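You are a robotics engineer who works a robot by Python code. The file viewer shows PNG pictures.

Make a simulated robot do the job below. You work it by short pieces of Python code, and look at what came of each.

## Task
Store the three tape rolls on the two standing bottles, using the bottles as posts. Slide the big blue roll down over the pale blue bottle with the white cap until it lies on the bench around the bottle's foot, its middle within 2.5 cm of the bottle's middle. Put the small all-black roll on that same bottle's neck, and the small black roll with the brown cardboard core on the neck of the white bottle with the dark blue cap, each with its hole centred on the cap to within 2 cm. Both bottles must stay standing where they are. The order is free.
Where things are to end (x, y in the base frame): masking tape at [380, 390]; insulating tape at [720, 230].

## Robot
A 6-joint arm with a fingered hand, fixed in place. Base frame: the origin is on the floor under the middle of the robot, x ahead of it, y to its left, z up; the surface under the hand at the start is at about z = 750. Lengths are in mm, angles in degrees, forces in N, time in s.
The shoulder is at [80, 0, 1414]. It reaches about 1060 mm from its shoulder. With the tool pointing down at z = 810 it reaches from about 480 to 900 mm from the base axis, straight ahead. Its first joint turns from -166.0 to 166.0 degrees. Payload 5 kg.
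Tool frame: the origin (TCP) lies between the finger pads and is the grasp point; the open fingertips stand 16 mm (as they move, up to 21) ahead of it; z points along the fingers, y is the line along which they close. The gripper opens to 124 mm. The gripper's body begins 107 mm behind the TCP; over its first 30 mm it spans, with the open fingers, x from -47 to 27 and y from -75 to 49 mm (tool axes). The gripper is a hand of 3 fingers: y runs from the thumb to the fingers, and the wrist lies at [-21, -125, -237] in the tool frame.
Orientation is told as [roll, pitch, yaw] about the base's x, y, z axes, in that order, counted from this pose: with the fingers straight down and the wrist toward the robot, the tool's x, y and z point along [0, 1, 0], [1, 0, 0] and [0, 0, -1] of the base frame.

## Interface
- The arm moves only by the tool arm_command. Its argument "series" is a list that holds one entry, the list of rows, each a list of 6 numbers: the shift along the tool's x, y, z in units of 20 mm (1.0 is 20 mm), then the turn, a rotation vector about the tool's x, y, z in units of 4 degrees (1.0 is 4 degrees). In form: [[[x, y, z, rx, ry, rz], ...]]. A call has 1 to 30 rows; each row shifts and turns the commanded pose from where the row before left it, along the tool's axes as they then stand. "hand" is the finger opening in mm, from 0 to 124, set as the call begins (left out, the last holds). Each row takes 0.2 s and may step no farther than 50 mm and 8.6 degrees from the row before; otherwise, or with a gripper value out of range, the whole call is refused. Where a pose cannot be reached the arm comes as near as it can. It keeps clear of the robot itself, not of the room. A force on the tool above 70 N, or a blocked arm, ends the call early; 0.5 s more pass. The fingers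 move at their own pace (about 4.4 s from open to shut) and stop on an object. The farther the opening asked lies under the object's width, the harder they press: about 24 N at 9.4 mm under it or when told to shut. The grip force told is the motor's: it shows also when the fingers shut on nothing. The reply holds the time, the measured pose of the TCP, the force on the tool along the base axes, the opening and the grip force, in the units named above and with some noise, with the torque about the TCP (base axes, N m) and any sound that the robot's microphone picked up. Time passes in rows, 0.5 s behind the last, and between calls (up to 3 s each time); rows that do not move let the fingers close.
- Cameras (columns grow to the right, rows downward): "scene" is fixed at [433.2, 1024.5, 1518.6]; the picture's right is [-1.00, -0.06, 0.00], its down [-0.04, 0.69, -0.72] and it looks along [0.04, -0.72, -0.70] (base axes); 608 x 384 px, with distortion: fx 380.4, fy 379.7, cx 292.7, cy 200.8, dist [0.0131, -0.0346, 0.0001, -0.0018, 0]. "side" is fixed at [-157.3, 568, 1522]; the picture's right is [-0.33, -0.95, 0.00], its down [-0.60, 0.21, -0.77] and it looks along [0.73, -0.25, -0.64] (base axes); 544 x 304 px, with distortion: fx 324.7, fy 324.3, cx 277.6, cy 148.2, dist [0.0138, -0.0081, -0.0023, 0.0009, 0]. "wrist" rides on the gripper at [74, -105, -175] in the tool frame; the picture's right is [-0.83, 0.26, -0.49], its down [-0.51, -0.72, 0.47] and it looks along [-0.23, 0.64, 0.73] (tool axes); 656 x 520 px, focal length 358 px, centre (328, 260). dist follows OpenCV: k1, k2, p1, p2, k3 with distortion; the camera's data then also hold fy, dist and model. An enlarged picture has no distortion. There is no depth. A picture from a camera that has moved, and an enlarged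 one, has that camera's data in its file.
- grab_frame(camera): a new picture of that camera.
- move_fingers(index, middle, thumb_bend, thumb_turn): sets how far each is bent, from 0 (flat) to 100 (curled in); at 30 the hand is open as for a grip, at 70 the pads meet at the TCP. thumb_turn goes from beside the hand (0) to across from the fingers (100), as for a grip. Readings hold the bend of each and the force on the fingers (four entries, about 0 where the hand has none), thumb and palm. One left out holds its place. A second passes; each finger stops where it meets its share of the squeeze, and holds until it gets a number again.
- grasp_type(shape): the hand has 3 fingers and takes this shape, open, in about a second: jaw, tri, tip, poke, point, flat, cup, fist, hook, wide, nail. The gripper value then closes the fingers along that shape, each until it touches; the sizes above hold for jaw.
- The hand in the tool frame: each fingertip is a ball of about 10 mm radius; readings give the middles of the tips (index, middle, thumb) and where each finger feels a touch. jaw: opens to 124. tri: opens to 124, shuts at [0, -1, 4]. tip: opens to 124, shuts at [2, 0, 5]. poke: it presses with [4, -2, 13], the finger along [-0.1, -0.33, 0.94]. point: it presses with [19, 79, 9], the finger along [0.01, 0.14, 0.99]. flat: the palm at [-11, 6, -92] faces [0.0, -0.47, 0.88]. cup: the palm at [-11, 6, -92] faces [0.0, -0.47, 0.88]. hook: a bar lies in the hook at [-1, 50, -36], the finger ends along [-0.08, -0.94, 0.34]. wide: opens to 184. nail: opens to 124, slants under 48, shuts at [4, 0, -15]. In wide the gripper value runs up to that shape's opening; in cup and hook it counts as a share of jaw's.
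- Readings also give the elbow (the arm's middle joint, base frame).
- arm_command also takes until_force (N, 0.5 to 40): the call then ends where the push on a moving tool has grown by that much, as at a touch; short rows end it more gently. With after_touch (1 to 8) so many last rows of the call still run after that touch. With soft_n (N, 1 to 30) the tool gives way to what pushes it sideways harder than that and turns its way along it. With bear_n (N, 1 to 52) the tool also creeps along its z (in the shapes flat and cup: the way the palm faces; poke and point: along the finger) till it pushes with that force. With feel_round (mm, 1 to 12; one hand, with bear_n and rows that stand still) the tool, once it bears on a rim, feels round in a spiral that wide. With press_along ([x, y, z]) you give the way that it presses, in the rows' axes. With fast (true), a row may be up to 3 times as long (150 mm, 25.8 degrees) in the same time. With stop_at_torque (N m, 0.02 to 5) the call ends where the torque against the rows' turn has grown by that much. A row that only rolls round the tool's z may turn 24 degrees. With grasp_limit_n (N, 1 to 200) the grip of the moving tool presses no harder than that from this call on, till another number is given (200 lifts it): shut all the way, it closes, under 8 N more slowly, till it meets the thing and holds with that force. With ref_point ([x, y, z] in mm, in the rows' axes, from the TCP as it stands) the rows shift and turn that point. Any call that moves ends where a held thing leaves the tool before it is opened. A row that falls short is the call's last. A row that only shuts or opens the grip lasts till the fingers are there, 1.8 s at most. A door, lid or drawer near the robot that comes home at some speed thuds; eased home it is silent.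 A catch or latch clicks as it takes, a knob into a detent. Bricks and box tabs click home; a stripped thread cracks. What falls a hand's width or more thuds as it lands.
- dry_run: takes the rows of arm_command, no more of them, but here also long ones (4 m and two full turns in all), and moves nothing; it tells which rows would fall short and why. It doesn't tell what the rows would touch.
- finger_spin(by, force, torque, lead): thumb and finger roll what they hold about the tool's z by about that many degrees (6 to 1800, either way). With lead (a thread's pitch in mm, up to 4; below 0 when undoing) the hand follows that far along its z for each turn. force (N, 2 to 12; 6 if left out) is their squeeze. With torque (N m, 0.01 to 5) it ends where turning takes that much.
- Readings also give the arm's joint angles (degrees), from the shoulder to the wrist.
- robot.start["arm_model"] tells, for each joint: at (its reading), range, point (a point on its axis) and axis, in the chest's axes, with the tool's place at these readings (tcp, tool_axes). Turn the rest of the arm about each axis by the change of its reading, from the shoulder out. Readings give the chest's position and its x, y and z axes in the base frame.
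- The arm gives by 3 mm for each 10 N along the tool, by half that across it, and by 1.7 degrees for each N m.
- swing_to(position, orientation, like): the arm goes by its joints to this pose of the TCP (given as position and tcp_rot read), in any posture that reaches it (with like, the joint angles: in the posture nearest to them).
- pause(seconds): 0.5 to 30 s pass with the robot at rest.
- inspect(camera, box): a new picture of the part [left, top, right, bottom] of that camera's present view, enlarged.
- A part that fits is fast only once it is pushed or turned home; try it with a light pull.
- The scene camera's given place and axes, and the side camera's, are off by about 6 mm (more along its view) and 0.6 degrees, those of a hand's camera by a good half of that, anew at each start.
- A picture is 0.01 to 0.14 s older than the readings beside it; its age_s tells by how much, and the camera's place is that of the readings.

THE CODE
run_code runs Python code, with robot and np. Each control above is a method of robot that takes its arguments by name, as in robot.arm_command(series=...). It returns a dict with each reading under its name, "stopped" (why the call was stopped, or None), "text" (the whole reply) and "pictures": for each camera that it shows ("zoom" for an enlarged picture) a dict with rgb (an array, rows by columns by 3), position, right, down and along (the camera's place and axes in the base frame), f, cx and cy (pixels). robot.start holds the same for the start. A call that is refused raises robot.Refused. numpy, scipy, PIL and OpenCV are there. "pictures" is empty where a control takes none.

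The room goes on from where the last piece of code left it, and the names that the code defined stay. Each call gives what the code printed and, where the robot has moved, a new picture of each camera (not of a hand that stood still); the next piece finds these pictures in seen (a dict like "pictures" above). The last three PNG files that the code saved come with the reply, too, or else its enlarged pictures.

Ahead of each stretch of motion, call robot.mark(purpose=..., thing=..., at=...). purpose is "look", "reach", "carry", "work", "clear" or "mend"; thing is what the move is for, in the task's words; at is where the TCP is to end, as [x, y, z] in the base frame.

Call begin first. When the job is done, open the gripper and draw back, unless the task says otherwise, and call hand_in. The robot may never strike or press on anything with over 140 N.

Request:
begin()

```text
The code runs in /workdir/runs/start0.
clock: 0.0
position: [621.3, 8.4, 1035.3]
tcp_rot: [0.0, 0.1, 0.0]
ft_force: [0.1, 0.6, -0.2]
ft_torque: [0.01, -0.03, 0.01]
opening: 123.4
grip_force: 0.0
shape: jaw
bend: [30.0, 30.0, 30.0, 97.0]
finger forces: [0.1, 0.0, 0.0, 0.1, 0.0, 0.0]
fingertips: [[9.0, 71.5, 3.9], [-15.7, 71.7, 5.4], [0.5, -72.1, 2.7]]
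joint angles: [1.6, 14.7, 0.0, 124.1, 1.0, -101.8, -1.1]
elbow: [223.2, -3.8, 1025.0]
chest position: [-0.4, 0.1, 1413.3]
chest axes: [[1.0, -0.0002, 0.0], [0.0002, 1.0, 0.0], [0.0, 0.0, 1.0]]
at 0 s; pictures: scene, wrist, side
```

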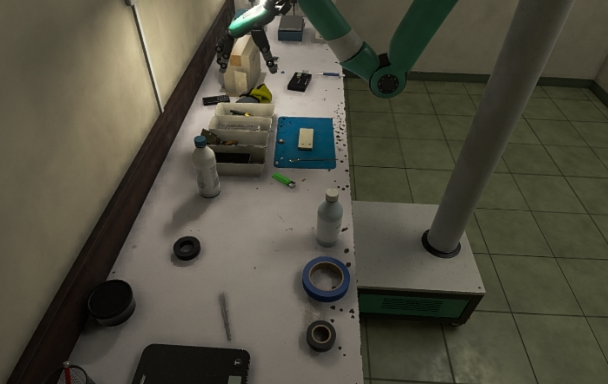

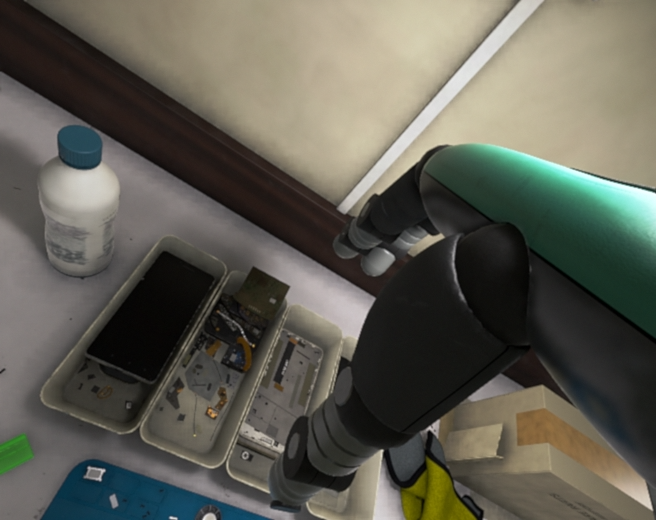

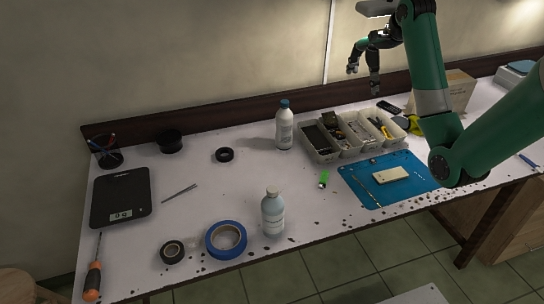

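```python
import numpy as np, cv2
from PIL import Image
print({k:v for k,v in robot.start.items() if k not in('pictures','text')})
for k,p in robot.start['pictures'].items():
    print(k,{a:b for a,b in p.items() if a!='rgb'})
Z={}
def zoom(name,cam,box):
    r=robot.inspect(camera=cam,box=box)
    p=r['pictures']['zoom']; Z[name]=p
    print(name,p['rgb'].shape,{a:b for a,b in p.items() if a!='rgb'})
    Image.fromarray(p['rgb']).save(name+'.png')
    return p
zoom('sc_a','scene',[270,175,390,365])
zoom('sd_a','side',[145,175,305,280])
zoom('sc_b','scene',[150,125,250,275])
```

```text
{'stopped': None, 'clock': 0.0, 'position': [621.3, 8.4, 1035.3], 'tcp_rot': [0.0, 0.1, 0.0], 'ft_force': [0.1, 0.6, -0.2], 'ft_torque': [0.01, -0.03, 0.01], 'opening': 123.4, 'grip_force': 0.0, 'shape': 'jaw', 'bend': [30.0, 30.0, 30.0, 97.0], 'finger forces': [0.1, 0.0, 0.0, 0.1, 0.0, 0.0], 'fingertips': [[9.0, 71.5, 3.9], [-15.7, 71.7, 5.4], [0.5, -72.1, 2.7]], 'joint angles': [1.6, 14.7, 0.0, 124.1, 1.0, -101.8, -1.1], 'elbow': [223.2, -3.8, 1025.0], 'chest position': [-0.4, 0.1, 1413.3], 'chest axes': [[1.0, -0.0002, 0.0], [0.0002, 1.0, 0.0], [0.0, 0.0, 1.0]], 'arm_model': {'at': [1.62, 14.69, 0.0, 124.14, 0.99, -101.84, -1.07], 'range': [[-164.0, 164.0], [-66.0, 124.0], [0.0, 0.0], [2.0, 147.0], [-164.0, 164.0], [-115.0, 55.0], [-172.0, 172.0]], 'point': [[80.0, 0.0, 106.9], [80.0, 0.0, 0.2], [111.5, -0.9, -120.2], [223.5, -4.1, -391.2], [330.8, -7.1, -328.6], [495.5, -11.7, -140.2], [537.6, -11.7, -196.1]], 'axis': [[0.0, 0.0, -1.0], [-0.0282, -0.9996, 0.0], [0.0, 0.0, 0.0], [-0.0282, -0.9996, 0.0], [0.6579, -0.0186, 0.7528], [-0.0152, -0.9998, -0.0114], [0.6019, 0.0, -0.7986]], 'slides': [False, False, False, False, False, False, False], 'tcp': [620.3, 9.6, -377.7], 'tool_axes':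 [[0.0002, 1.0, 0.0001], [1.0, -0.0002, 0.0001], [0.0001, 0.0001, -1.0]]}}
scene {'position': array([ 433.2, 1024.5, 1518.6]), 'right': array([-0.9981, -0.0616,  0.    ]), 'down': array([-0.0428,  0.694 , -0.7187]), 'along': array([ 0.0443, -0.7174, -0.6953]), 'f': 380.4, 'cx': 292.7, 'cy': 200.8, 'fy': 379.7, 'dist': array([ 0.0131, -0.0346,  0.0001, -0.0018,  0.    ]), 'model': 'radial', 'age_s': 0.015}
wrist {'position': array([ 514.6,   83.6, 1208.9]), 'right': array([ 0.2614, -0.8298,  0.4931]), 'down': array([-0.7217, -0.5072, -0.4709]), 'along': array([ 0.6408, -0.2328, -0.7315]), 'f': 358.5, 'cx': 328.0, 'cy': 260.0, 'age_s': 0.04}
side {'position': array([-157.3,  568. , 1522. ]), 'right': array([-0.3268, -0.9451,  0.    ]), 'down': array([-0.6004,  0.2076, -0.7723]), 'along': array([ 0.7299, -0.2524, -0.6353]), 'f': 324.7, 'cx': 277.6, 'cy': 148.2, 'fy': 324.3, 'dist': array([ 0.0138, -0.0081, -0.0023,  0.0009,  0.    ]), 'model': 'radial', 'age_s': 0.043}
sc_a (384, 608, 3) {'position': array([ 433.2, 1024.5, 1518.6]), 'right': array([-0.9981, -0.0616,  0.    ]), 'down': array([-0.0428,  0.694 , -0.7187]), 'along': array([ 0.0443, -0.7174, -0.6953]), 'f': 767.7, 'cx': 228.5, 'cy': 52.1, 'age_s': 0.015}
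sd_a (307, 544, 3) {'position': array([-157.3,  568. , 1522. ]), 'right': array([-0.3268, -0.9451,  0.    ]), 'down': array([-0.6004,  0.2076, -0.7723]), 'along': array([ 0.7299, -0.2524, -0.6353]), 'f': 947.5, 'cx': 425.4, 'cy': -78.3, 'age_s': 0.043}
sc_b (384, 608, 3) {'position': array([ 433.2, 1024.5, 1518.6]), 'right': array([-0.9981, -0.0616,  0.    ]), 'down': array([-0.0428,  0.694 , -0.7187]), 'along': array([ 0.0443, -0.7174, -0.6953]), 'f': 973.1, 'cx': 540.3, 'cy': 193.9, 'age_s': 0.015}
at 0 s; pictures: sc_a.png, sd_a.png, sc_b.png
```

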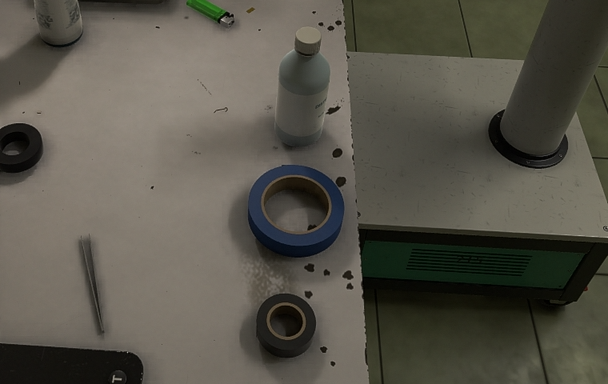

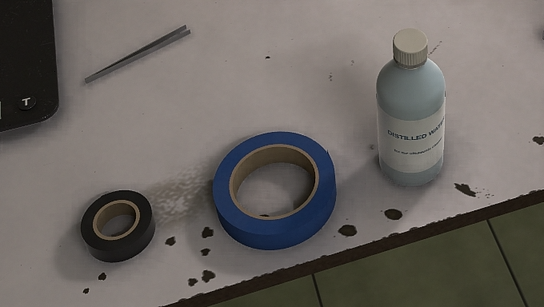

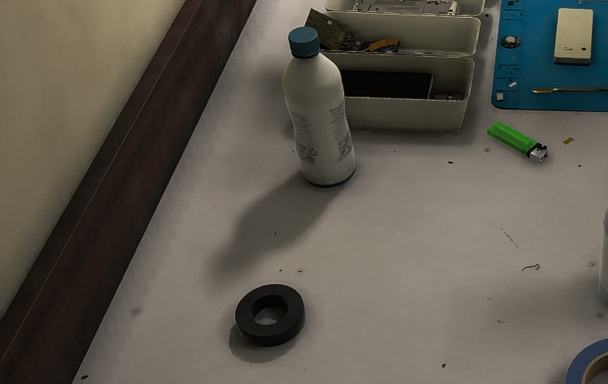

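```python
def zc(name,cam,c,k=6):
    W,H={'scene':(608,384),'side':(544,304),'wrist':(656,520)}[cam]
    w,h=W/k/2,H/k/2
    r=robot.inspect(camera=cam,box=[c[0]-w,c[1]-h,c[0]+w,c[1]+h])
    p=r['pictures']['zoom']; Z[name]=p
    return p
def show(names,fn,s=2,gam=0.7):
    ims=[]
    for n in names:
        im=Z[n]['rgb'] if isinstance(n,str) else n
        im=(255*(im/255.)**gam).astype(np.uint8)
        ims.append(cv2.resize(im,None,fx=s,fy=s,interpolation=cv2.INTER_CUBIC))
    W=max(i.shape[1] for i in ims)
    out=np.vstack([np.pad(i,((0,0),(0,W-i.shape[1]),(0,0))) for i in ims])
    Image.fromarray(out).save(fn)
zc('sc_pb','scene',(330,217),5.5); zc('sd_pb','side',(273,211),5.5)
zc('sc_wb','scene',(206,167),5.5); zc('sd_wb','side',(284,124),5.5)
zc('sc_blue','scene',(326,278)); zc('sd_blue','side',(226,239))
zc('sc_core','scene',(320,336)); zc('sd_core','side',(172,252))
zc('sc_blk','scene',(187,247)); zc('sd_blk','side',(224,154))
for k,p in Z.items(): print(k,p['rgb'].shape,p['f'],p['cx'],p['cy'])
show(['sc_pb','sd_pb'],'a.png'); show(['sc_wb','sd_wb'],'b.png'); show(['sc_blue','sd_blue'],'c.png')
```

```text
sc_a (384, 608, 3) 767.7 228.5 52.1
sd_a (307, 544, 3) 947.5 425.4 -78.3
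sc_b (384, 608, 3) 973.1 540.3 193.9
sc_pb (384, 608, 3) 2088.6 98.8 102.8
sd_pb (307, 544, 3) 1784.6 297.3 -192.4
sc_wb (384, 608, 3) 2088.6 778.5 377.7
sd_wb (307, 544, 3) 1786.1 236.9 286.5
sc_blue (384, 608, 3) 2280.1 103.9 -271.5
sd_blue (307, 544, 3) 1948.7 581.7 -392.7
sc_core (384, 608, 3) 2278.0 140.0 -618.4
sd_core (307, 544, 3) 1952.2 906.5 -472.1
sc_blk (384, 608, 3) 2278.0 934.9 -84.8
sd_blk (307, 544, 3) 1950.5 594.0 118.4
at 0 s; pictures: a.png, b.png, c.png
```

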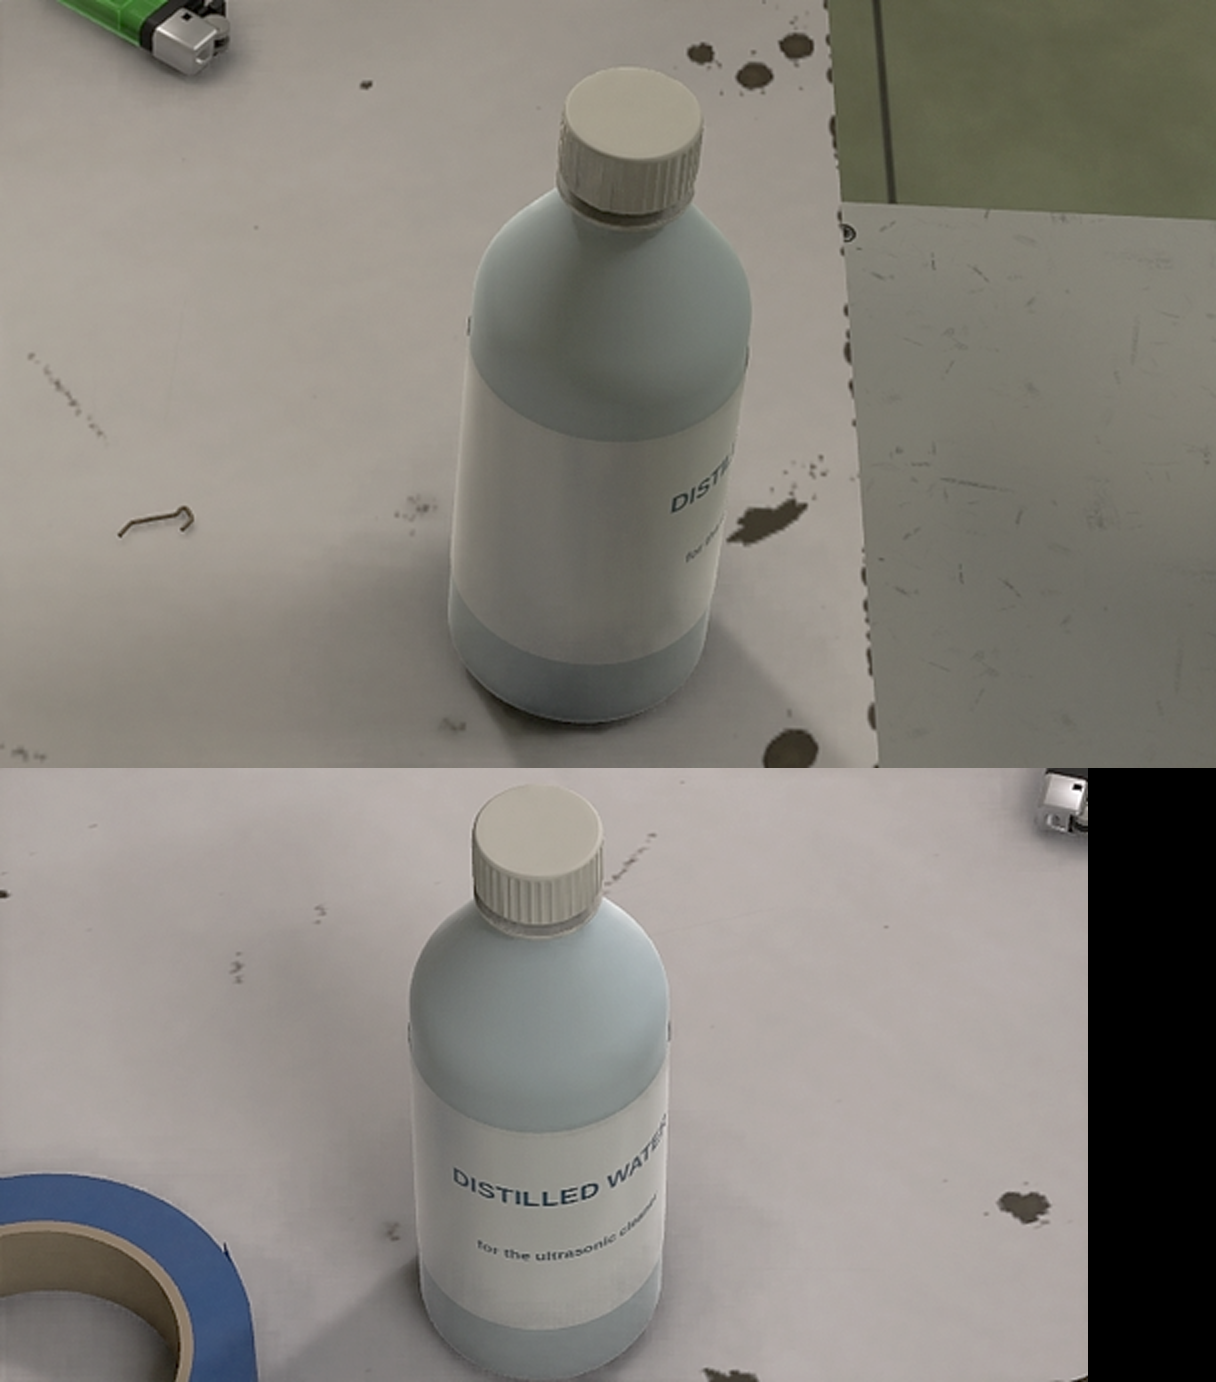

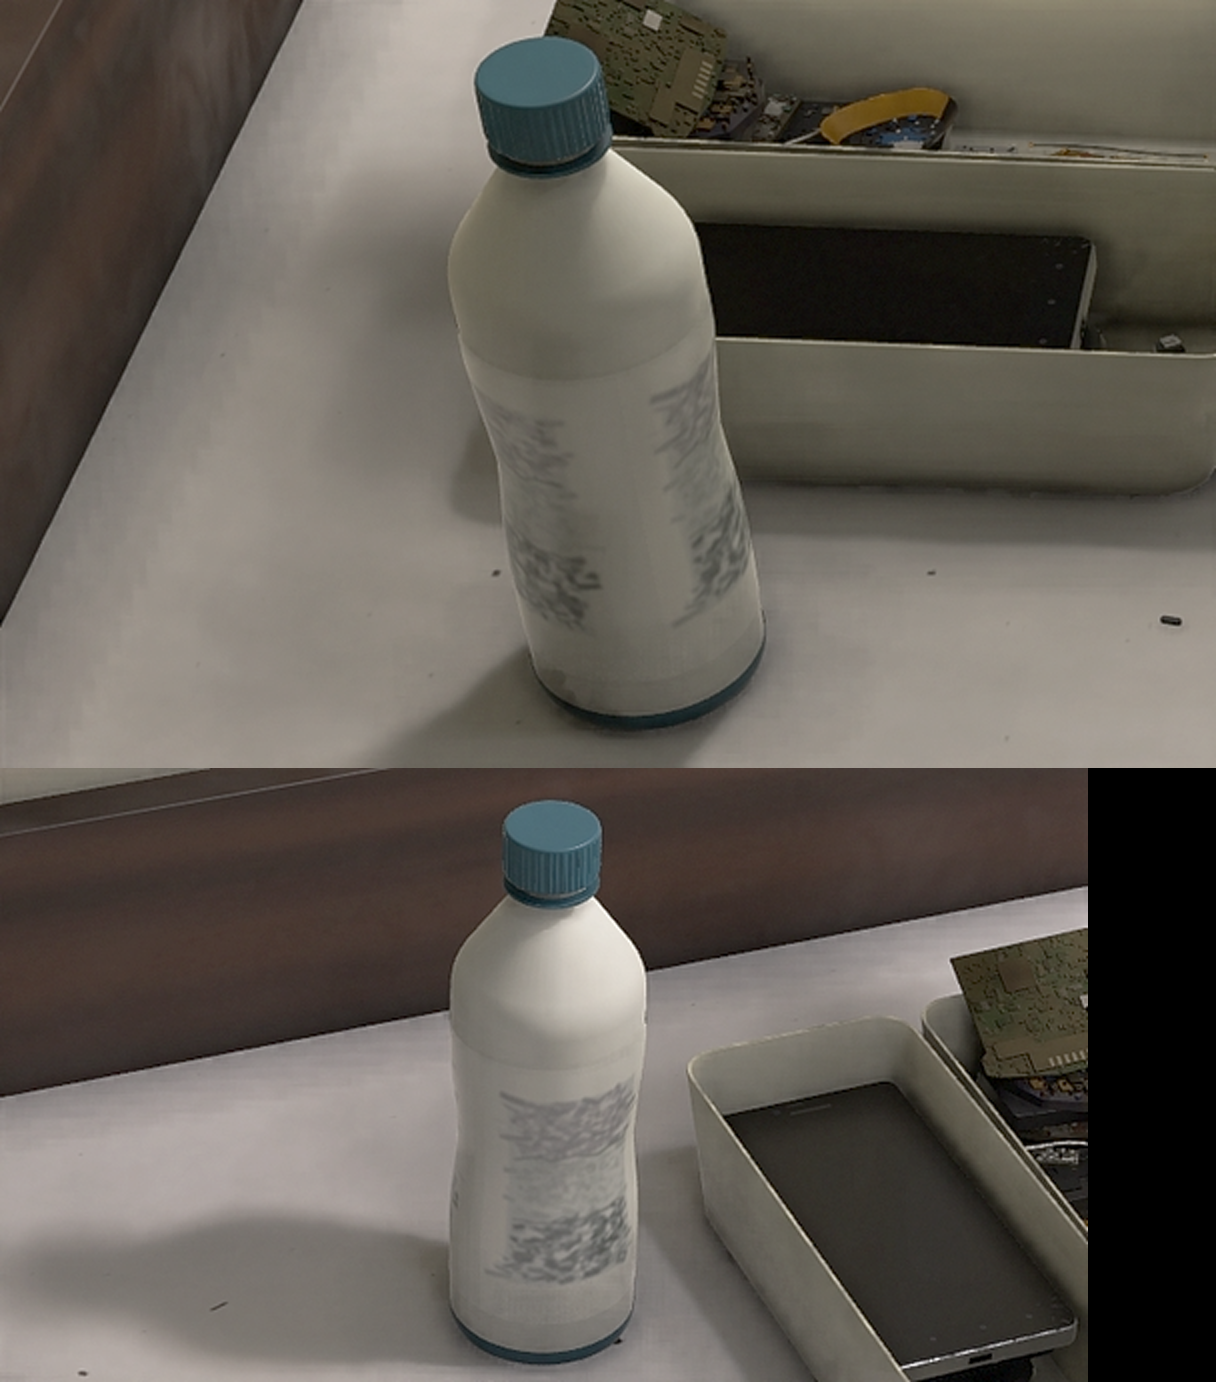

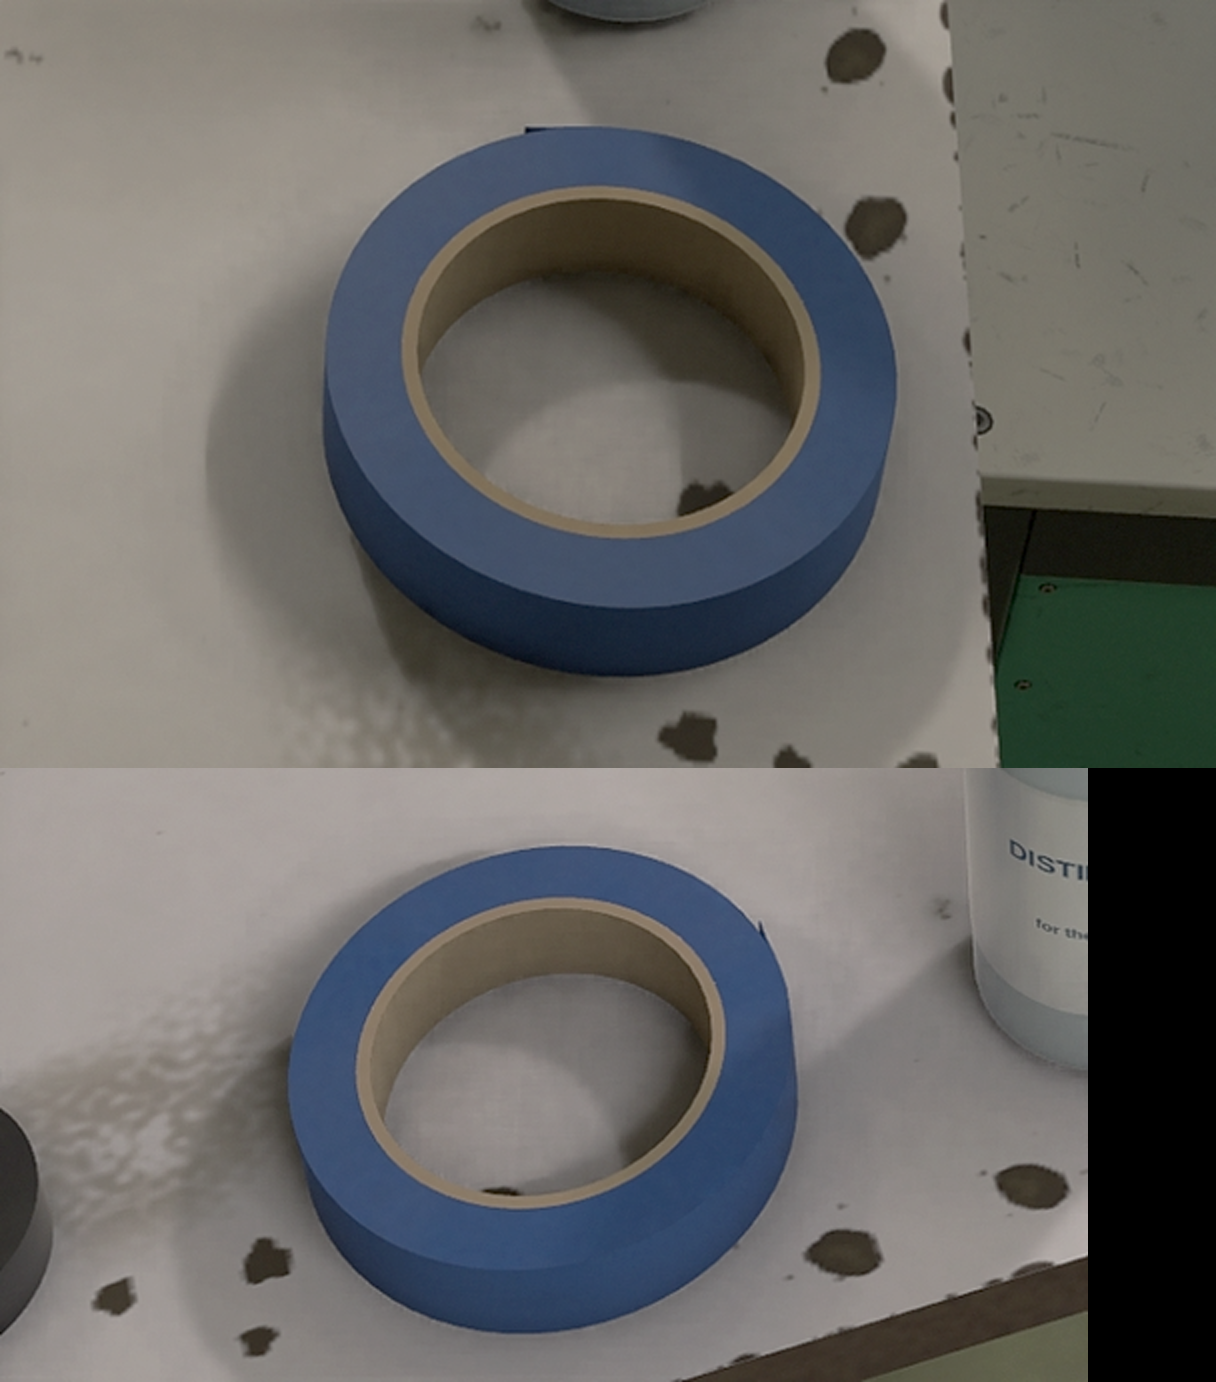

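```python
show(['sc_core','sd_core'],'a.png'); show(['sc_blk','sd_blk'],'b.png',gam=0.5)
zc('w0_wb','wrist',(100,200),3.3)
show(['w0_wb'],'c.png')
print({a:b for a,b in Z['w0_wb'].items() if a!='rgb'})
```

```text
{'position': array([ 514.6,   83.6, 1208.9]), 'right': array([ 0.2614, -0.8298,  0.4931]), 'down': array([-0.7217, -0.5072, -0.4709]), 'along': array([ 0.6408, -0.2328, -0.7315]), 'f': 1182.9, 'cx': 1080.3, 'cy': 458.0, 'age_s': 0.04}
at 0 s; pictures: a.png, b.png, c.png
```

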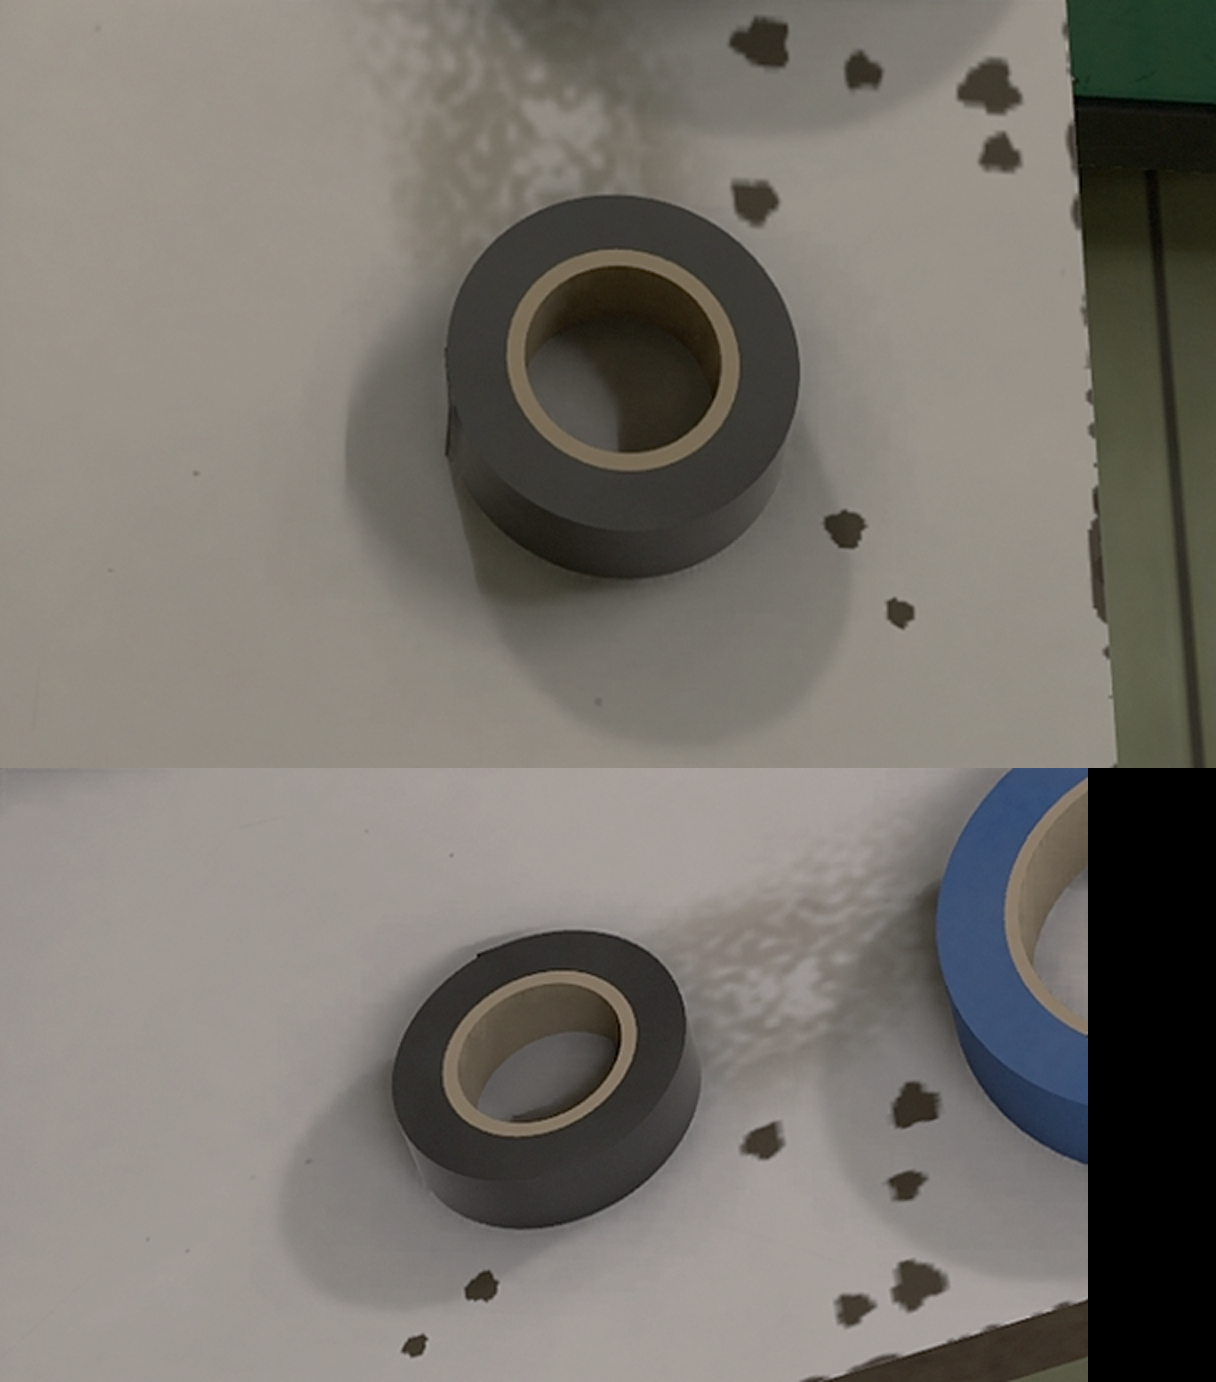

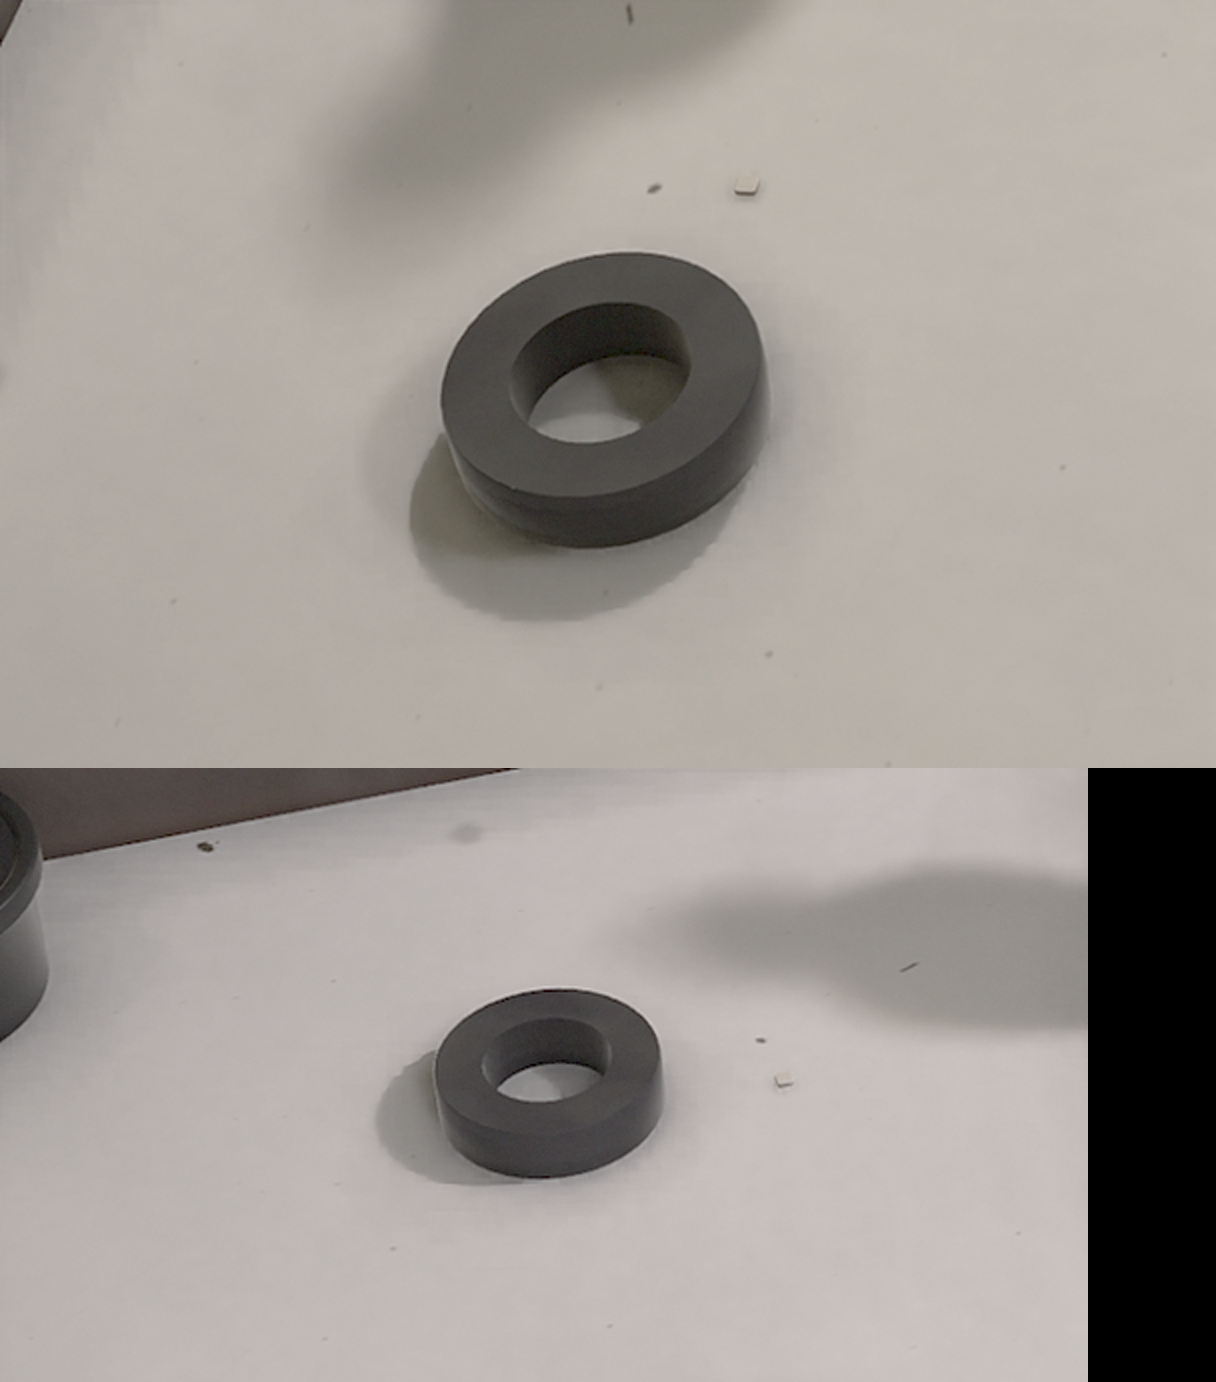

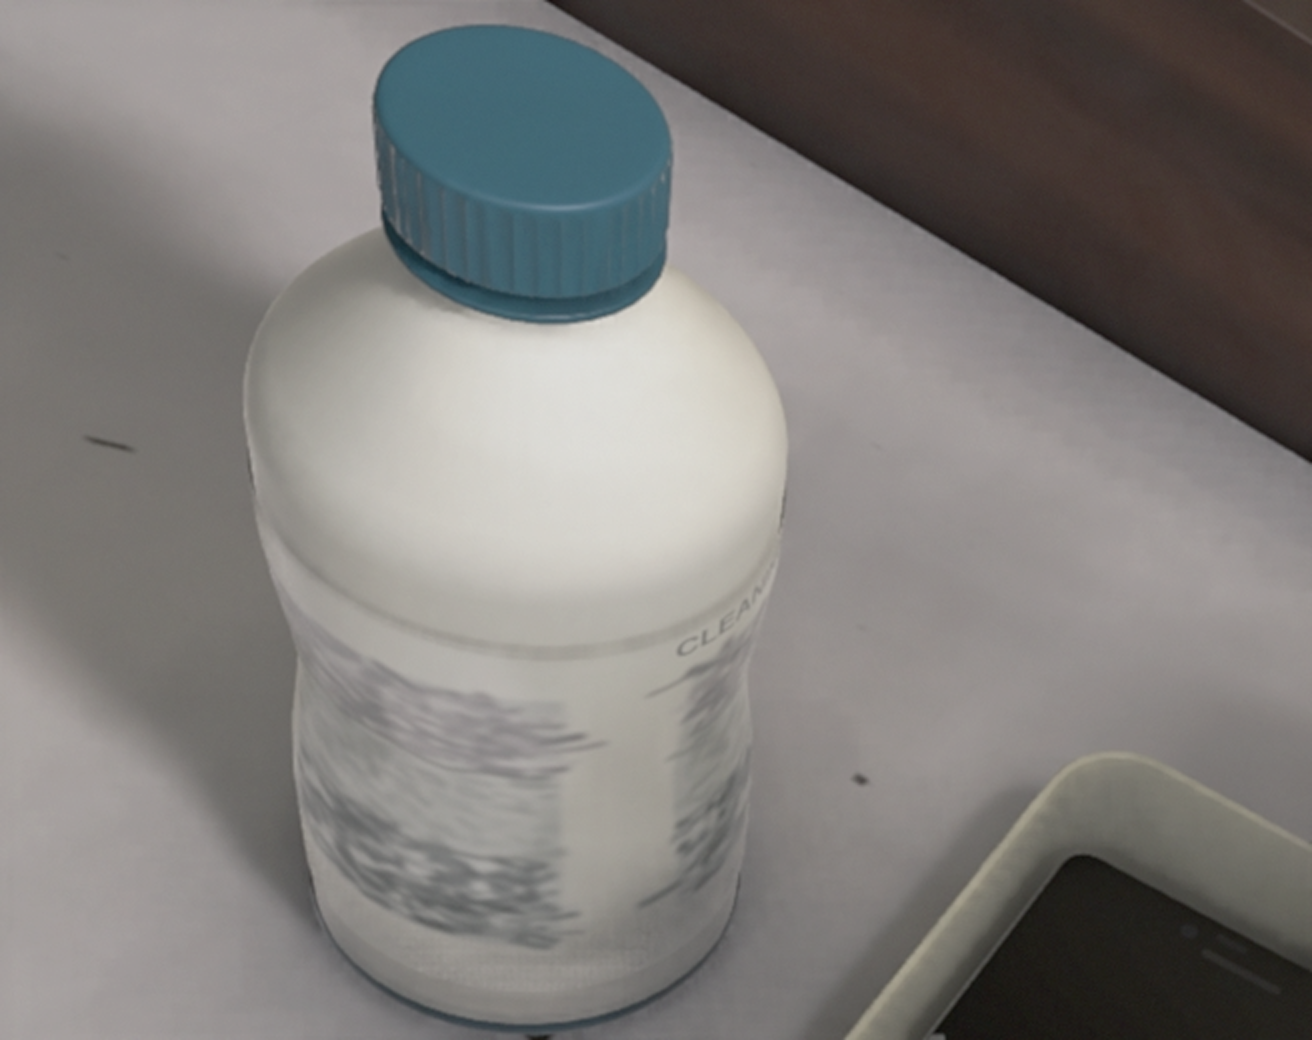

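```python
from scipy.spatial.transform import Rotation as Rot
from scipy.optimize import least_squares
from scipy.ndimage import map_coordinates, gaussian_filter
np.set_printoptions(precision=2,suppress=True,linewidth=160)
def camR(p):
    M=np.array([p['right'],p['down'],p['along']],float).T
    U,S,Vt=np.linalg.svd(M); return U@Vt
def ray(p,uv):
    d=camR(p)@np.array([(uv[0]-p['cx'])/p['f'],(uv[1]-p['cy'])/p['f'],1]); return d/np.linalg.norm(d)
def tri(obs):
    A=np.zeros((3,3));b=np.zeros(3)
    for n,uv in obs:
        p=Z[n];d=ray(p,uv);M=np.eye(3)-np.outer(d,d);A+=M;b+=M@p['position']
    X=np.linalg.solve(A,b)
    return X,[np.linalg.norm(np.cross(X-Z[n]['position'],ray(Z[n],uv))) for n,uv in obs]
def T(n,u,v): return (n,np.array([u/2,(v-768 if n.startswith('sd') else v)/2]))
PTS={
'd1':[T('sc_pb',256,228),T('sd_pb',886,927)],
's1':[T('sc_blue',856,56),T('sd_blue',1032,1186)],
's2':[T('sc_blue',876,226),T('sd_blue',844,1252)],
's3':[T('sc_core',762,43),T('sd_core',916,1105)],
's4':[T('sc_core',863,71),T('sd_core',907,1184)],
's5':[T('sc_core',990,88),T('sd_core',919,1283)],
's6':[T('sc_core',1000,153),T('sd_core',854,1309)],
's7':[T('sc_core',755,201),T('sd_core',763,1141)],
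's8':[T('sc_core',845,528),T('sd_core',482,1286)],
's9':[T('sc_core',900,612),T('sd_core',415,1345)],
'd2':[T('sc_core',598,702),T('sd_core',308,1161)],
'd3':[T('sc_core',196,473),T('sd_core',451,855)],
'd4':[T('sc_core',110,570),T('sd_core',366,831)],
'd5':[T('sc_blk',654,188),T('sd_blk',761,1040)],
'd6':[T('sc_blk',630,14),T('sd_blk',909,967),T('w0_wb',108,443)],
'd7':[T('sc_blk',768,654),T('sd_blk',393,1248)],
'd8':[T('sc_blk',1062,467),T('sd_blk',610,1326)],
'd9':[T('sc_blk',1164,54),T('sd_blk',1018,1233)],
'd10':[T('sc_wb',496,573),T('w0_wb',860,778)],
}
for k,o in PTS.items(): print(k,*tri(o))
C0={'pcap':[T('sc_pb',633,112),T('sd_pb',538,831)],'wcap':[T('sc_wb',537,72),T('sd_wb',552,826),T('w0_wb',521,116)],
'blue':[T('sc_blue',611,361),T('sd_blue',541,1052)],'core':[T('sc_core',623,360),T('sd_core',540,1053)],'blk':[T('sc_blk',601,372),T('sd_blk',547,1060)]}
for k,o in C0.items(): print(k,*tri(o))
```

```text
d1 [462.39 263.97 766.88] [np.float64(6.166269699744129), np.float64(6.166269699744116)]
s1 [330.85 426.49 764.64] [np.float64(7.715308777150002), np.float64(7.71530877714992)]
s2 [328.38 470.41 765.14] [np.float64(8.01521354446066), np.float64(8.015213544460606)]
s3 [366.8  589.66 766.84] [np.float64(8.900134185931236), np.float64(8.900134185931165)]
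s4 [348.36 594.35 766.84] [np.float64(9.07628347012071), np.float64(9.076283470120924)]
s5 [325.2  595.59 765.55] [np.float64(9.088948743685284), np.float64(9.08894874368531)]
s6 [323.82 609.03 765.91] [np.float64(9.515753399335582), np.float64(9.515753399335455)]
s7 [368.31 622.02 767.88] [np.float64(9.238260972416994), np.float64(9.238260972416864)]
s8 [353.4  681.47 767.93] [np.float64(9.891132389411274), np.float64(9.89113238941141)]
s9 [344.46 695.4  767.83] [np.float64(10.11228900485702), np.float64(10.112289004857143)]
d2 [394.61 714.2  769.6 ] [np.float64(10.033111984278525), np.float64(10.033111984278463)]
d3 [463.66 680.   771.67] [np.float64(9.269663036048696), np.float64(9.269663036048728)]
d4 [476.57 697.9  772.18] [np.float64(9.396997811508127), np.float64(9.396997811508013)]
d5 [732.18 393.17 776.74] [np.float64(5.763979696619715), np.float64(5.763979696619521)]
d6 [754.08 334.94 766.7 ] [np.float64(7.179262726193795), np.float64(8.51473470895928), np.float64(8.281710856921139)]
d7 [678.43 512.53 776.54] [np.float64(6.627864123667834), np.float64(6.627864123668042)]
d8 [630.2  461.43 774.12] [np.float64(6.617394402841176), np.float64(6.6173944028413105)]
d9 [630.07 344.22 773.12] [np.float64(6.070288297913799), np.float64(6.0702882979137565)]
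d10 [766.13 198.71 766.46] [np.float64(6.011331777237885), np.float64(6.011331777237962)]
pcap [380.   393.36 932.22] [np.float64(5.567105344940065), np.float64(5.567105344940049)]
wcap [719.   233.38 952.63] [np.float64(4.867291235945295), np.float64(6.136488087395609), np.float64(6.589160371141371)]
blue [383.24 523.76 790.11] [np.float64(8.099929332789669), np.float64(8.09992933278963)]
core [392.38 663.02 786.88] [np.float64(9.306037406076147), np.float64(9.306037406076152)]
blk [723.06 457.94 794.26] [np.float64(5.912628394728525), np.float64(5.912628394728412)]
at 0 s; pictures: none, as the robot has not moved
```

```python
for i in range(4):
    r=robot.grab_frame(camera='wrist'); p=r['pictures']['wrist']
    print({k:v for k,v in r.items() if k in('clock','position','tcp_rot','ft_force','joint angles')},p['position'],p['along']*100,p['right']*100)
print(r.keys()); print(r['text'])
print([m for m in dir(robot) if not m.startswith('_')])
```

```text
{} [ 514.6   83.6 1208.9] [ 64.08 -23.28 -73.15] [ 26.14 -82.98  49.31]
{} [ 514.6   83.6 1208.9] [ 64.08 -23.28 -73.15] [ 26.14 -82.98  49.31]
{} [ 514.6   83.6 1208.9] [ 64.08 -23.28 -73.15] [ 26.14 -82.98  49.31]
{} [ 514.6   83.6 1208.9] [ 64.08 -23.28 -73.15] [ 26.14 -82.98  49.31]
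dict_keys(['stopped', 'text', 'taken', 'pictures'])
taken
['Refused', 'start']
at 0 s; pictures: none, as the robot has not moved
```

```python
# ---------- bundle adjustment ----------
def camkey(n):
    return 'scene' if n.startswith('sc') else 'side' if n.startswith('sd') else n.split('_')[0]
PAR={'scene':np.zeros(6),'side':np.zeros(6),'mount':np.zeros(6),'w0':np.zeros(6),'bench':np.array([755.])}
def cam(n,P=None):
    P=P or PAR; p=Z[n]; k=camkey(n)
    if 'R' not in p: p['R']=camR(p)
    R=p['R']; d=P[k] if k in('scene','side') else P['mount']+P.get(k,np.zeros(6))
    return np.array(p['position'])+R@d[:3], R@cv2.Rodrigues(np.radians(d[3:]))[0]
def proj(n,X,P=None):
    t,R=cam(n,P); p=Z[n]; Y=(np.atleast_2d(X)-t)@R
    return np.c_[p['f']*Y[:,0]/Y[:,2]+p['cx'],p['f']*Y[:,1]/Y[:,2]+p['cy']]
def rays(n,uv,P=None):
    t,R=cam(n,P); p=Z[n]; uv=np.atleast_2d(uv)
    return t,np.c_[(uv[:,0]-p['cx'])/p['f'],(uv[:,1]-p['cy'])/p['f'],np.ones(len(uv))]@R.T
def back(n,uv,z,P=None):
    t,d=rays(n,uv,P); return t+d*((z-t[2])/d[:,2])[:,None]
for k,o in PTS.items(): PAR['p_'+k]=tri(o)[0][:2]
for k,o in C0.items(): PAR['c_'+k]=tri(o)[0]
def solve(resf,keys,P0,**kw):
    sz=[len(P0[k]) for k in keys]; ix=np.r_[0,np.cumsum(sz)]
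    def un(x):
        P=dict(P0); P.update({k:x[ix[i]:ix[i+1]] for i,k in enumerate(keys)}); return P
    s=least_squares(lambda x:resf(un(x)),np.concatenate([P0[k] for k in keys]),**kw)
    C=np.linalg.pinv(s.jac.T@s.jac); sd=np.sqrt(np.diag(C))
    return un(s.x),{k:sd[ix[i]:ix[i+1]] for i,k in enumerate(keys)},s
def priors(P):
    r=[P['scene']/[4,4,8,.45,.45,.45],P['side']/[4,4,8,.45,.45,.45],P['mount']/[2.5,2.5,4,.3,.3,.3],(P['bench']-750)/10]
    r+=[P[k]/[.4,.4,.4,.06,.06,.06] for k in P if k[0]=='w' and k[1:].isdigit()]
    return r
def res0(P):
    r=priors(P)
    for k,o in PTS.items():
        for n,uv in o: r.append((proj(n,np.r_[P['p_'+k],P['bench']],P)[0]-uv)/0.7)
    for k,o in C0.items():
        for n,uv in o: r.append((proj(n,P['c_'+k],P)[0]-uv)/2)
    return np.concatenate(r)
PAR,SD,s=solve(res0,list(PAR),PAR,loss='soft_l1')
print(s.cost,len(s.fun))
for k in PAR:
    if not k.startswith('p_'): print(k,PAR[k],SD[k])
print(s.fun)
```

```text
6.732111987342981 125
scene [  2.91   0.49 -13.09  -0.38   0.34  -0.25] [4.05 3.39 8.52 0.14 0.22 0.17]
side [ 0.5  -1.24  5.75 -0.3   0.59  0.  ] [3.41 2.97 8.02 0.11 0.2  0.17]
mount [-0.15  0.16  2.72  0.11  0.17  0.08] [2.39 2.33 4.35 0.26 0.32 0.21]
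w0 [-0.    0.    0.02  0.    0.01  0.  ] [0.4  0.4  0.4  0.06 0.06 0.06]
bench [758.29] [4.75]
c_pcap [372.62 388.94 927.56] [3.61 3.16 4.01]
c_wcap [717.07 228.42 947.67] [4.22 3.08 3.64]
c_blue [376.8  519.78 781.73] [3.61 3.78 4.77]
c_core [387.23 660.14 776.52] [3.57 4.59 4.79]
c_blk [726.21 448.14 775.67] [4.56 3.94 4.92]
[ 0.73  0.12 -1.64 -0.83  0.76 -0.56  0.12 -0.31  0.72 -0.67  1.3   0.01 -0.06  0.06  0.68  0.37  0.56  0.26  0.83 -0.01  0.01  0.06  0.07  0.1   0.05  0.26
 -0.16 -0.22 -0.26 -0.19  0.12  0.15  0.17 -0.49  0.13  0.25  0.54  0.34 -0.52 -0.68 -0.31 -0.14  0.11  0.15  0.14  0.18 -0.83 -0.88 -0.06  0.51  0.3   0.13
 -0.82 -0.2   0.2   0.28  0.22 -0.13  0.05  0.1   0.16 -0.1   0.19  0.25  0.1   0.04  0.07  0.07 -0.07 -0.06  0.04  0.08  0.08  0.11 -0.03 -0.1  -0.18 -0.09
  0.    0.07  0.18 -0.04  0.1   0.13  0.31  0.06 -0.07 -0.06 -0.28 -0.25  0.22  0.15 -0.14 -0.24 -0.2  -0.01  0.47  0.39 -0.2   0.08 -0.02  0.01 -0.07  0.09
  0.18  0.09 -0.2  -0.38 -0.17 -0.08 -0.28 -0.16  0.28  0.03  0.06  0.04 -0.06 -0.03 -0.05 -0.04  0.06 -0.03 -0.05 -0.03  0.08]
at 0 s; pictures: none, as the robot has not moved
```

```python
def edges(n,uv,nr,w=4,thr=2.0,sig=0.8):
    im=Z[n]['rgb'].astype(float); im=255*(im/255)**0.6
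    ims=[gaussian_filter(im[...,c],sig) for c in range(3)]
    s=np.arange(-w,w+.01,.25); out=[]
    H,W=im.shape[:2]
    for p,nn in zip(uv,nr):
        if not(w+2<p[0]<W-w-2 and w+2<p[1]<H-w-2): continue
        tt=np.array([-nn[1],nn[0]]); prof=0
        for o in(-1.5,0,1.5):
            q=p+o*tt+s[:,None]*nn-0.5
            prof=prof+np.array([map_coordinates(i,[q[:,1],q[:,0]],order=1) for i in ims])/3
        g=np.linalg.norm(np.gradient(gaussian_filter(prof,(0,2)),.25,axis=1),axis=0)
        i=np.argmax(g)
        if 2<i<len(s)-3 and g[i]>thr: out.append(p+s[i]*nn)
    return np.array(out).reshape(-1,2)
def circ_pts(n,c,z,r,arc,N=48):
    # arc in degrees, 0 = toward camera
    t,_=cam(n); a0=np.arctan2(t[1]-c[1],t[0]-c[0])
    a=a0+np.radians(np.linspace(arc[0],arc[1],max(6,int(N*(arc[1]-arc[0])/360)),endpoint=False))
    f=lambda a:proj(n,np.c_[c[0]+r*np.cos(a),c[1]+r*np.sin(a),np.full(len(a),z)])
    uv=f(a); tg=f(a+1e-3)-uv; tg/=np.linalg.norm(tg,axis=1)[:,None]
    return uv,np.c_[tg[:,1],-tg[:,0]]
def cyl_pts(n,c,z0,z1,r,N=8,sides=(1,-1)):
    t,_=cam(n); a0=np.arctan2(t[1]-c[1],t[0]-c[0]); b=np.arccos(r/np.hypot(*(t[:2]-c[:2])))
    U=[];Nn=[]
    for sg in sides:
        a=a0+sg*b; zz=np.linspace(z0,z1,N)
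        uv=proj(n,np.c_[np.full(N,c[0]+r*np.cos(a)),np.full(N,c[1]+r*np.sin(a)),zz])
        tg=uv[-1]-uv[0]; tg/=np.linalg.norm(tg); U.append(uv); Nn.append(np.tile([tg[1],-tg[0]],(N,1)))
    return np.vstack(U),np.vstack(Nn)
def rad(n,uv2,o): return np.linalg.norm(back(n,T(n,*uv2)[1],PAR['c_'+o][2])[0,:2]-PAR['c_'+o][:2])
for k,(n,uv,o) in {'blue_o':('sc_blue',(896,375),'blue'),'blue_m':('sc_blue',(820,372),'blue'),'blue_i':('sc_blue',(805,372),'blue'),
  'core_o':('sc_core',(800,370),'core'),'core_m':('sc_core',(740,365),'core'),'core_i':('sc_core',(721,365),'core'),
  'blk_o':('sc_blk',(441,400),'blk'),'blk_i':('sc_blk',(690,362),'blk'),'pcap_t':('sc_pb',(630,67),'pcap'),'wcap_t':('w0_wb',(490,24),'wcap')}.items():
    PAR['r_'+k]=np.array([rad(n,uv,o)]); print(k,PAR['r_'+k])
PAR['r_pcap_s']=np.array([15.]);PAR['r_wcap_s']=np.array([15.]);PAR['r_pcap_b']=np.array([30.5])
EO={}
def zof(o,lv,P): return P['c_'+o][2] if lv=='top' else P['bench'][0]
def addc(n,o,lv,rk,arc,w=4,thr=2):
    uv,nr=circ_pts(n,PAR['c_'+o],zof(o,lv,PAR),PAR[f'r_{o}_{rk}'][0],arc)
    EO[(n,o,lv,rk,arc)]=edges(n,uv,nr,w,thr)
def addcyl(n,o,rk,dz,w=4,thr=1.5,sides=(1,-1)):
    c=PAR['c_'+o]; uv,nr=cyl_pts(n,c,c[2]+dz[0],c[2]+dz[1],PAR[f'r_{o}_{rk}'][0],sides=sides)
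    EO[(n,o,'cyl',rk,dz)]=edges(n,uv,nr,w,thr)
def eres(key,uv,P):
    n,o,lv,rk,_=key; c=P['c_'+o]; r=P[f'r_{o}_{rk}'][0]
    t,d=rays(n,uv,P)
    if lv=='cyl':
        v=c[:2]-t[:2]; e=np.abs(d[:,0]*v[1]-d[:,1]*v[0])/np.hypot(d[:,0],d[:,1])-r
    else:
        X=t+d*((zof(o,lv,P)-t[2])/d[:,2])[:,None]; e=np.linalg.norm(X[:,:2]-c[:2],axis=1)-r
    return e*Z[n]['f']/np.linalg.norm(c-t)
EXTRA=[]
def res1(P):
    r=priors(P)
    for k,o in PTS.items():
        for n,uv in o: r.append((proj(n,np.r_[P['p_'+k],P['bench']],P)[0]-uv)/0.5)
    for k,uv in EO.items():
        if len(uv): r.append(eres(k,uv,P)/1.0)
    for f in EXTRA: r.append(np.atleast_1d(f(P)))
    return np.concatenate(r)
def alledges(w):
    for c in('sc','sd'):
        for o in('blue','core','blk'):
            n=f'{c}_{o}'
            addc(n,o,'top','o',(100,260),w); addc(n,o,'bot','o',(-70,70),w)
            if o!='blk': addc(n,o,'top','m',(0,360),min(w,2.5)); addc(n,o,'top','i',(0,360),min(w,2.5))
            else: addc(n,o,'top','i',(-50,50),w);addc(n,o,'bot','i',(130,230),w);addc(n,o,'top','i',(130,230),w,1)
        addc(c+'_pb','pcap','top','t',(110,250),w,1); addcyl(c+'_pb','pcap','s',(-14,-3),w); addcyl(c+'_pb','pcap','b',(-150,-75),w)
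    for n in('sc_wb','sd_wb','w0_wb'):
        addc(n,'wcap','top','t',(110,250),w); addcyl(n,'wcap','s',(-14,-3),w)
def overlay(n,s=2,gam=.6):
    im=(255*(Z[n]['rgb']/255.)**gam).astype(np.uint8); im=cv2.resize(im,None,fx=s,fy=s,interpolation=cv2.INTER_CUBIC)
    for k,uv in EO.items():
        if k[0]==n and len(uv):
            for p,e in zip(uv,eres(k,uv,PAR)): cv2.circle(im,(int(p[0]*s),int(p[1]*s)),2,(0,255,0) if abs(e)<1 else (255,0,0),-1)
    return im
def report():
    for k in PAR:
        if not k.startswith('p_'): print(k,PAR[k],SD.get(k))
for w in(5,3):
    alledges(w); PAR,SD,s=solve(res1,list(PAR),PAR,loss='soft_l1',x_scale='jac',max_nfev=30); print(s.cost,len(s.fun))
report()
show([overlay('sc_pb'),overlay('sd_pb')],'a.png',1,1);show([overlay('sc_blk'),overlay('sd_blk')],'b.png',1,1);show([overlay('sc_wb'),overlay('sd_core')],'c.png',1,1)
```

```text
blue_o [55.19]
blue_m [40.48]
blue_i [37.58]
core_o [30.66]
core_m [20.29]
core_i [17.]
blk_o [32.67]
blk_i [18.36]
pcap_t [14.22]
wcap_t [14.68]
74.02001072503465 1001
50.78489856945463 1001
scene [  1.72   0.66 -17.13  -0.41   0.31  -0.29] [3.32 3.1  7.08 0.06 0.16 0.15]
side [ 1.28 -2.62  3.68 -0.33  0.45  0.02] [3.   2.46 6.82 0.04 0.16 0.14]
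mount [-0.62  0.47  2.67  0.38  0.27  0.14] [2.4  2.35 3.94 0.21 0.18 0.18]
w0 [-0.02  0.01  0.02  0.01  0.01  0.01] [0.4  0.4  0.4  0.06 0.06 0.06]
bench [757.9] [4.33]
c_pcap [373.69 390.16 928.03] [2.98 2.72 3.57]
c_wcap [719.26 229.17 947.55] [3.69 2.81 3.47]
c_blue [378.07 521.05 782.52] [2.95 3.25 4.2 ]
c_core [388.24 662.14 776.61] [2.97 3.99 4.23]
c_blk [728.49 450.02 775.66] [3.61 3.28 4.24]
r_blue_o [55.58] [0.42]
r_blue_m [40.81] [0.31]
r_blue_i [37.75] [0.29]
r_core_o [30.78] [0.24]
r_core_m [20.26] [0.16]
r_core_i [17.15] [0.14]
r_blk_o [32.69] [0.26]
r_blk_i [18.8] [0.16]
r_pcap_t [14.09] [0.37]
r_wcap_t [14.49] [0.26]
r_pcap_s [14.84] [0.14]
r_wcap_s [14.98] [0.13]
r_pcap_b [30.83] [0.26]
at 0 s; pictures: a.png, b.png, c.png
```

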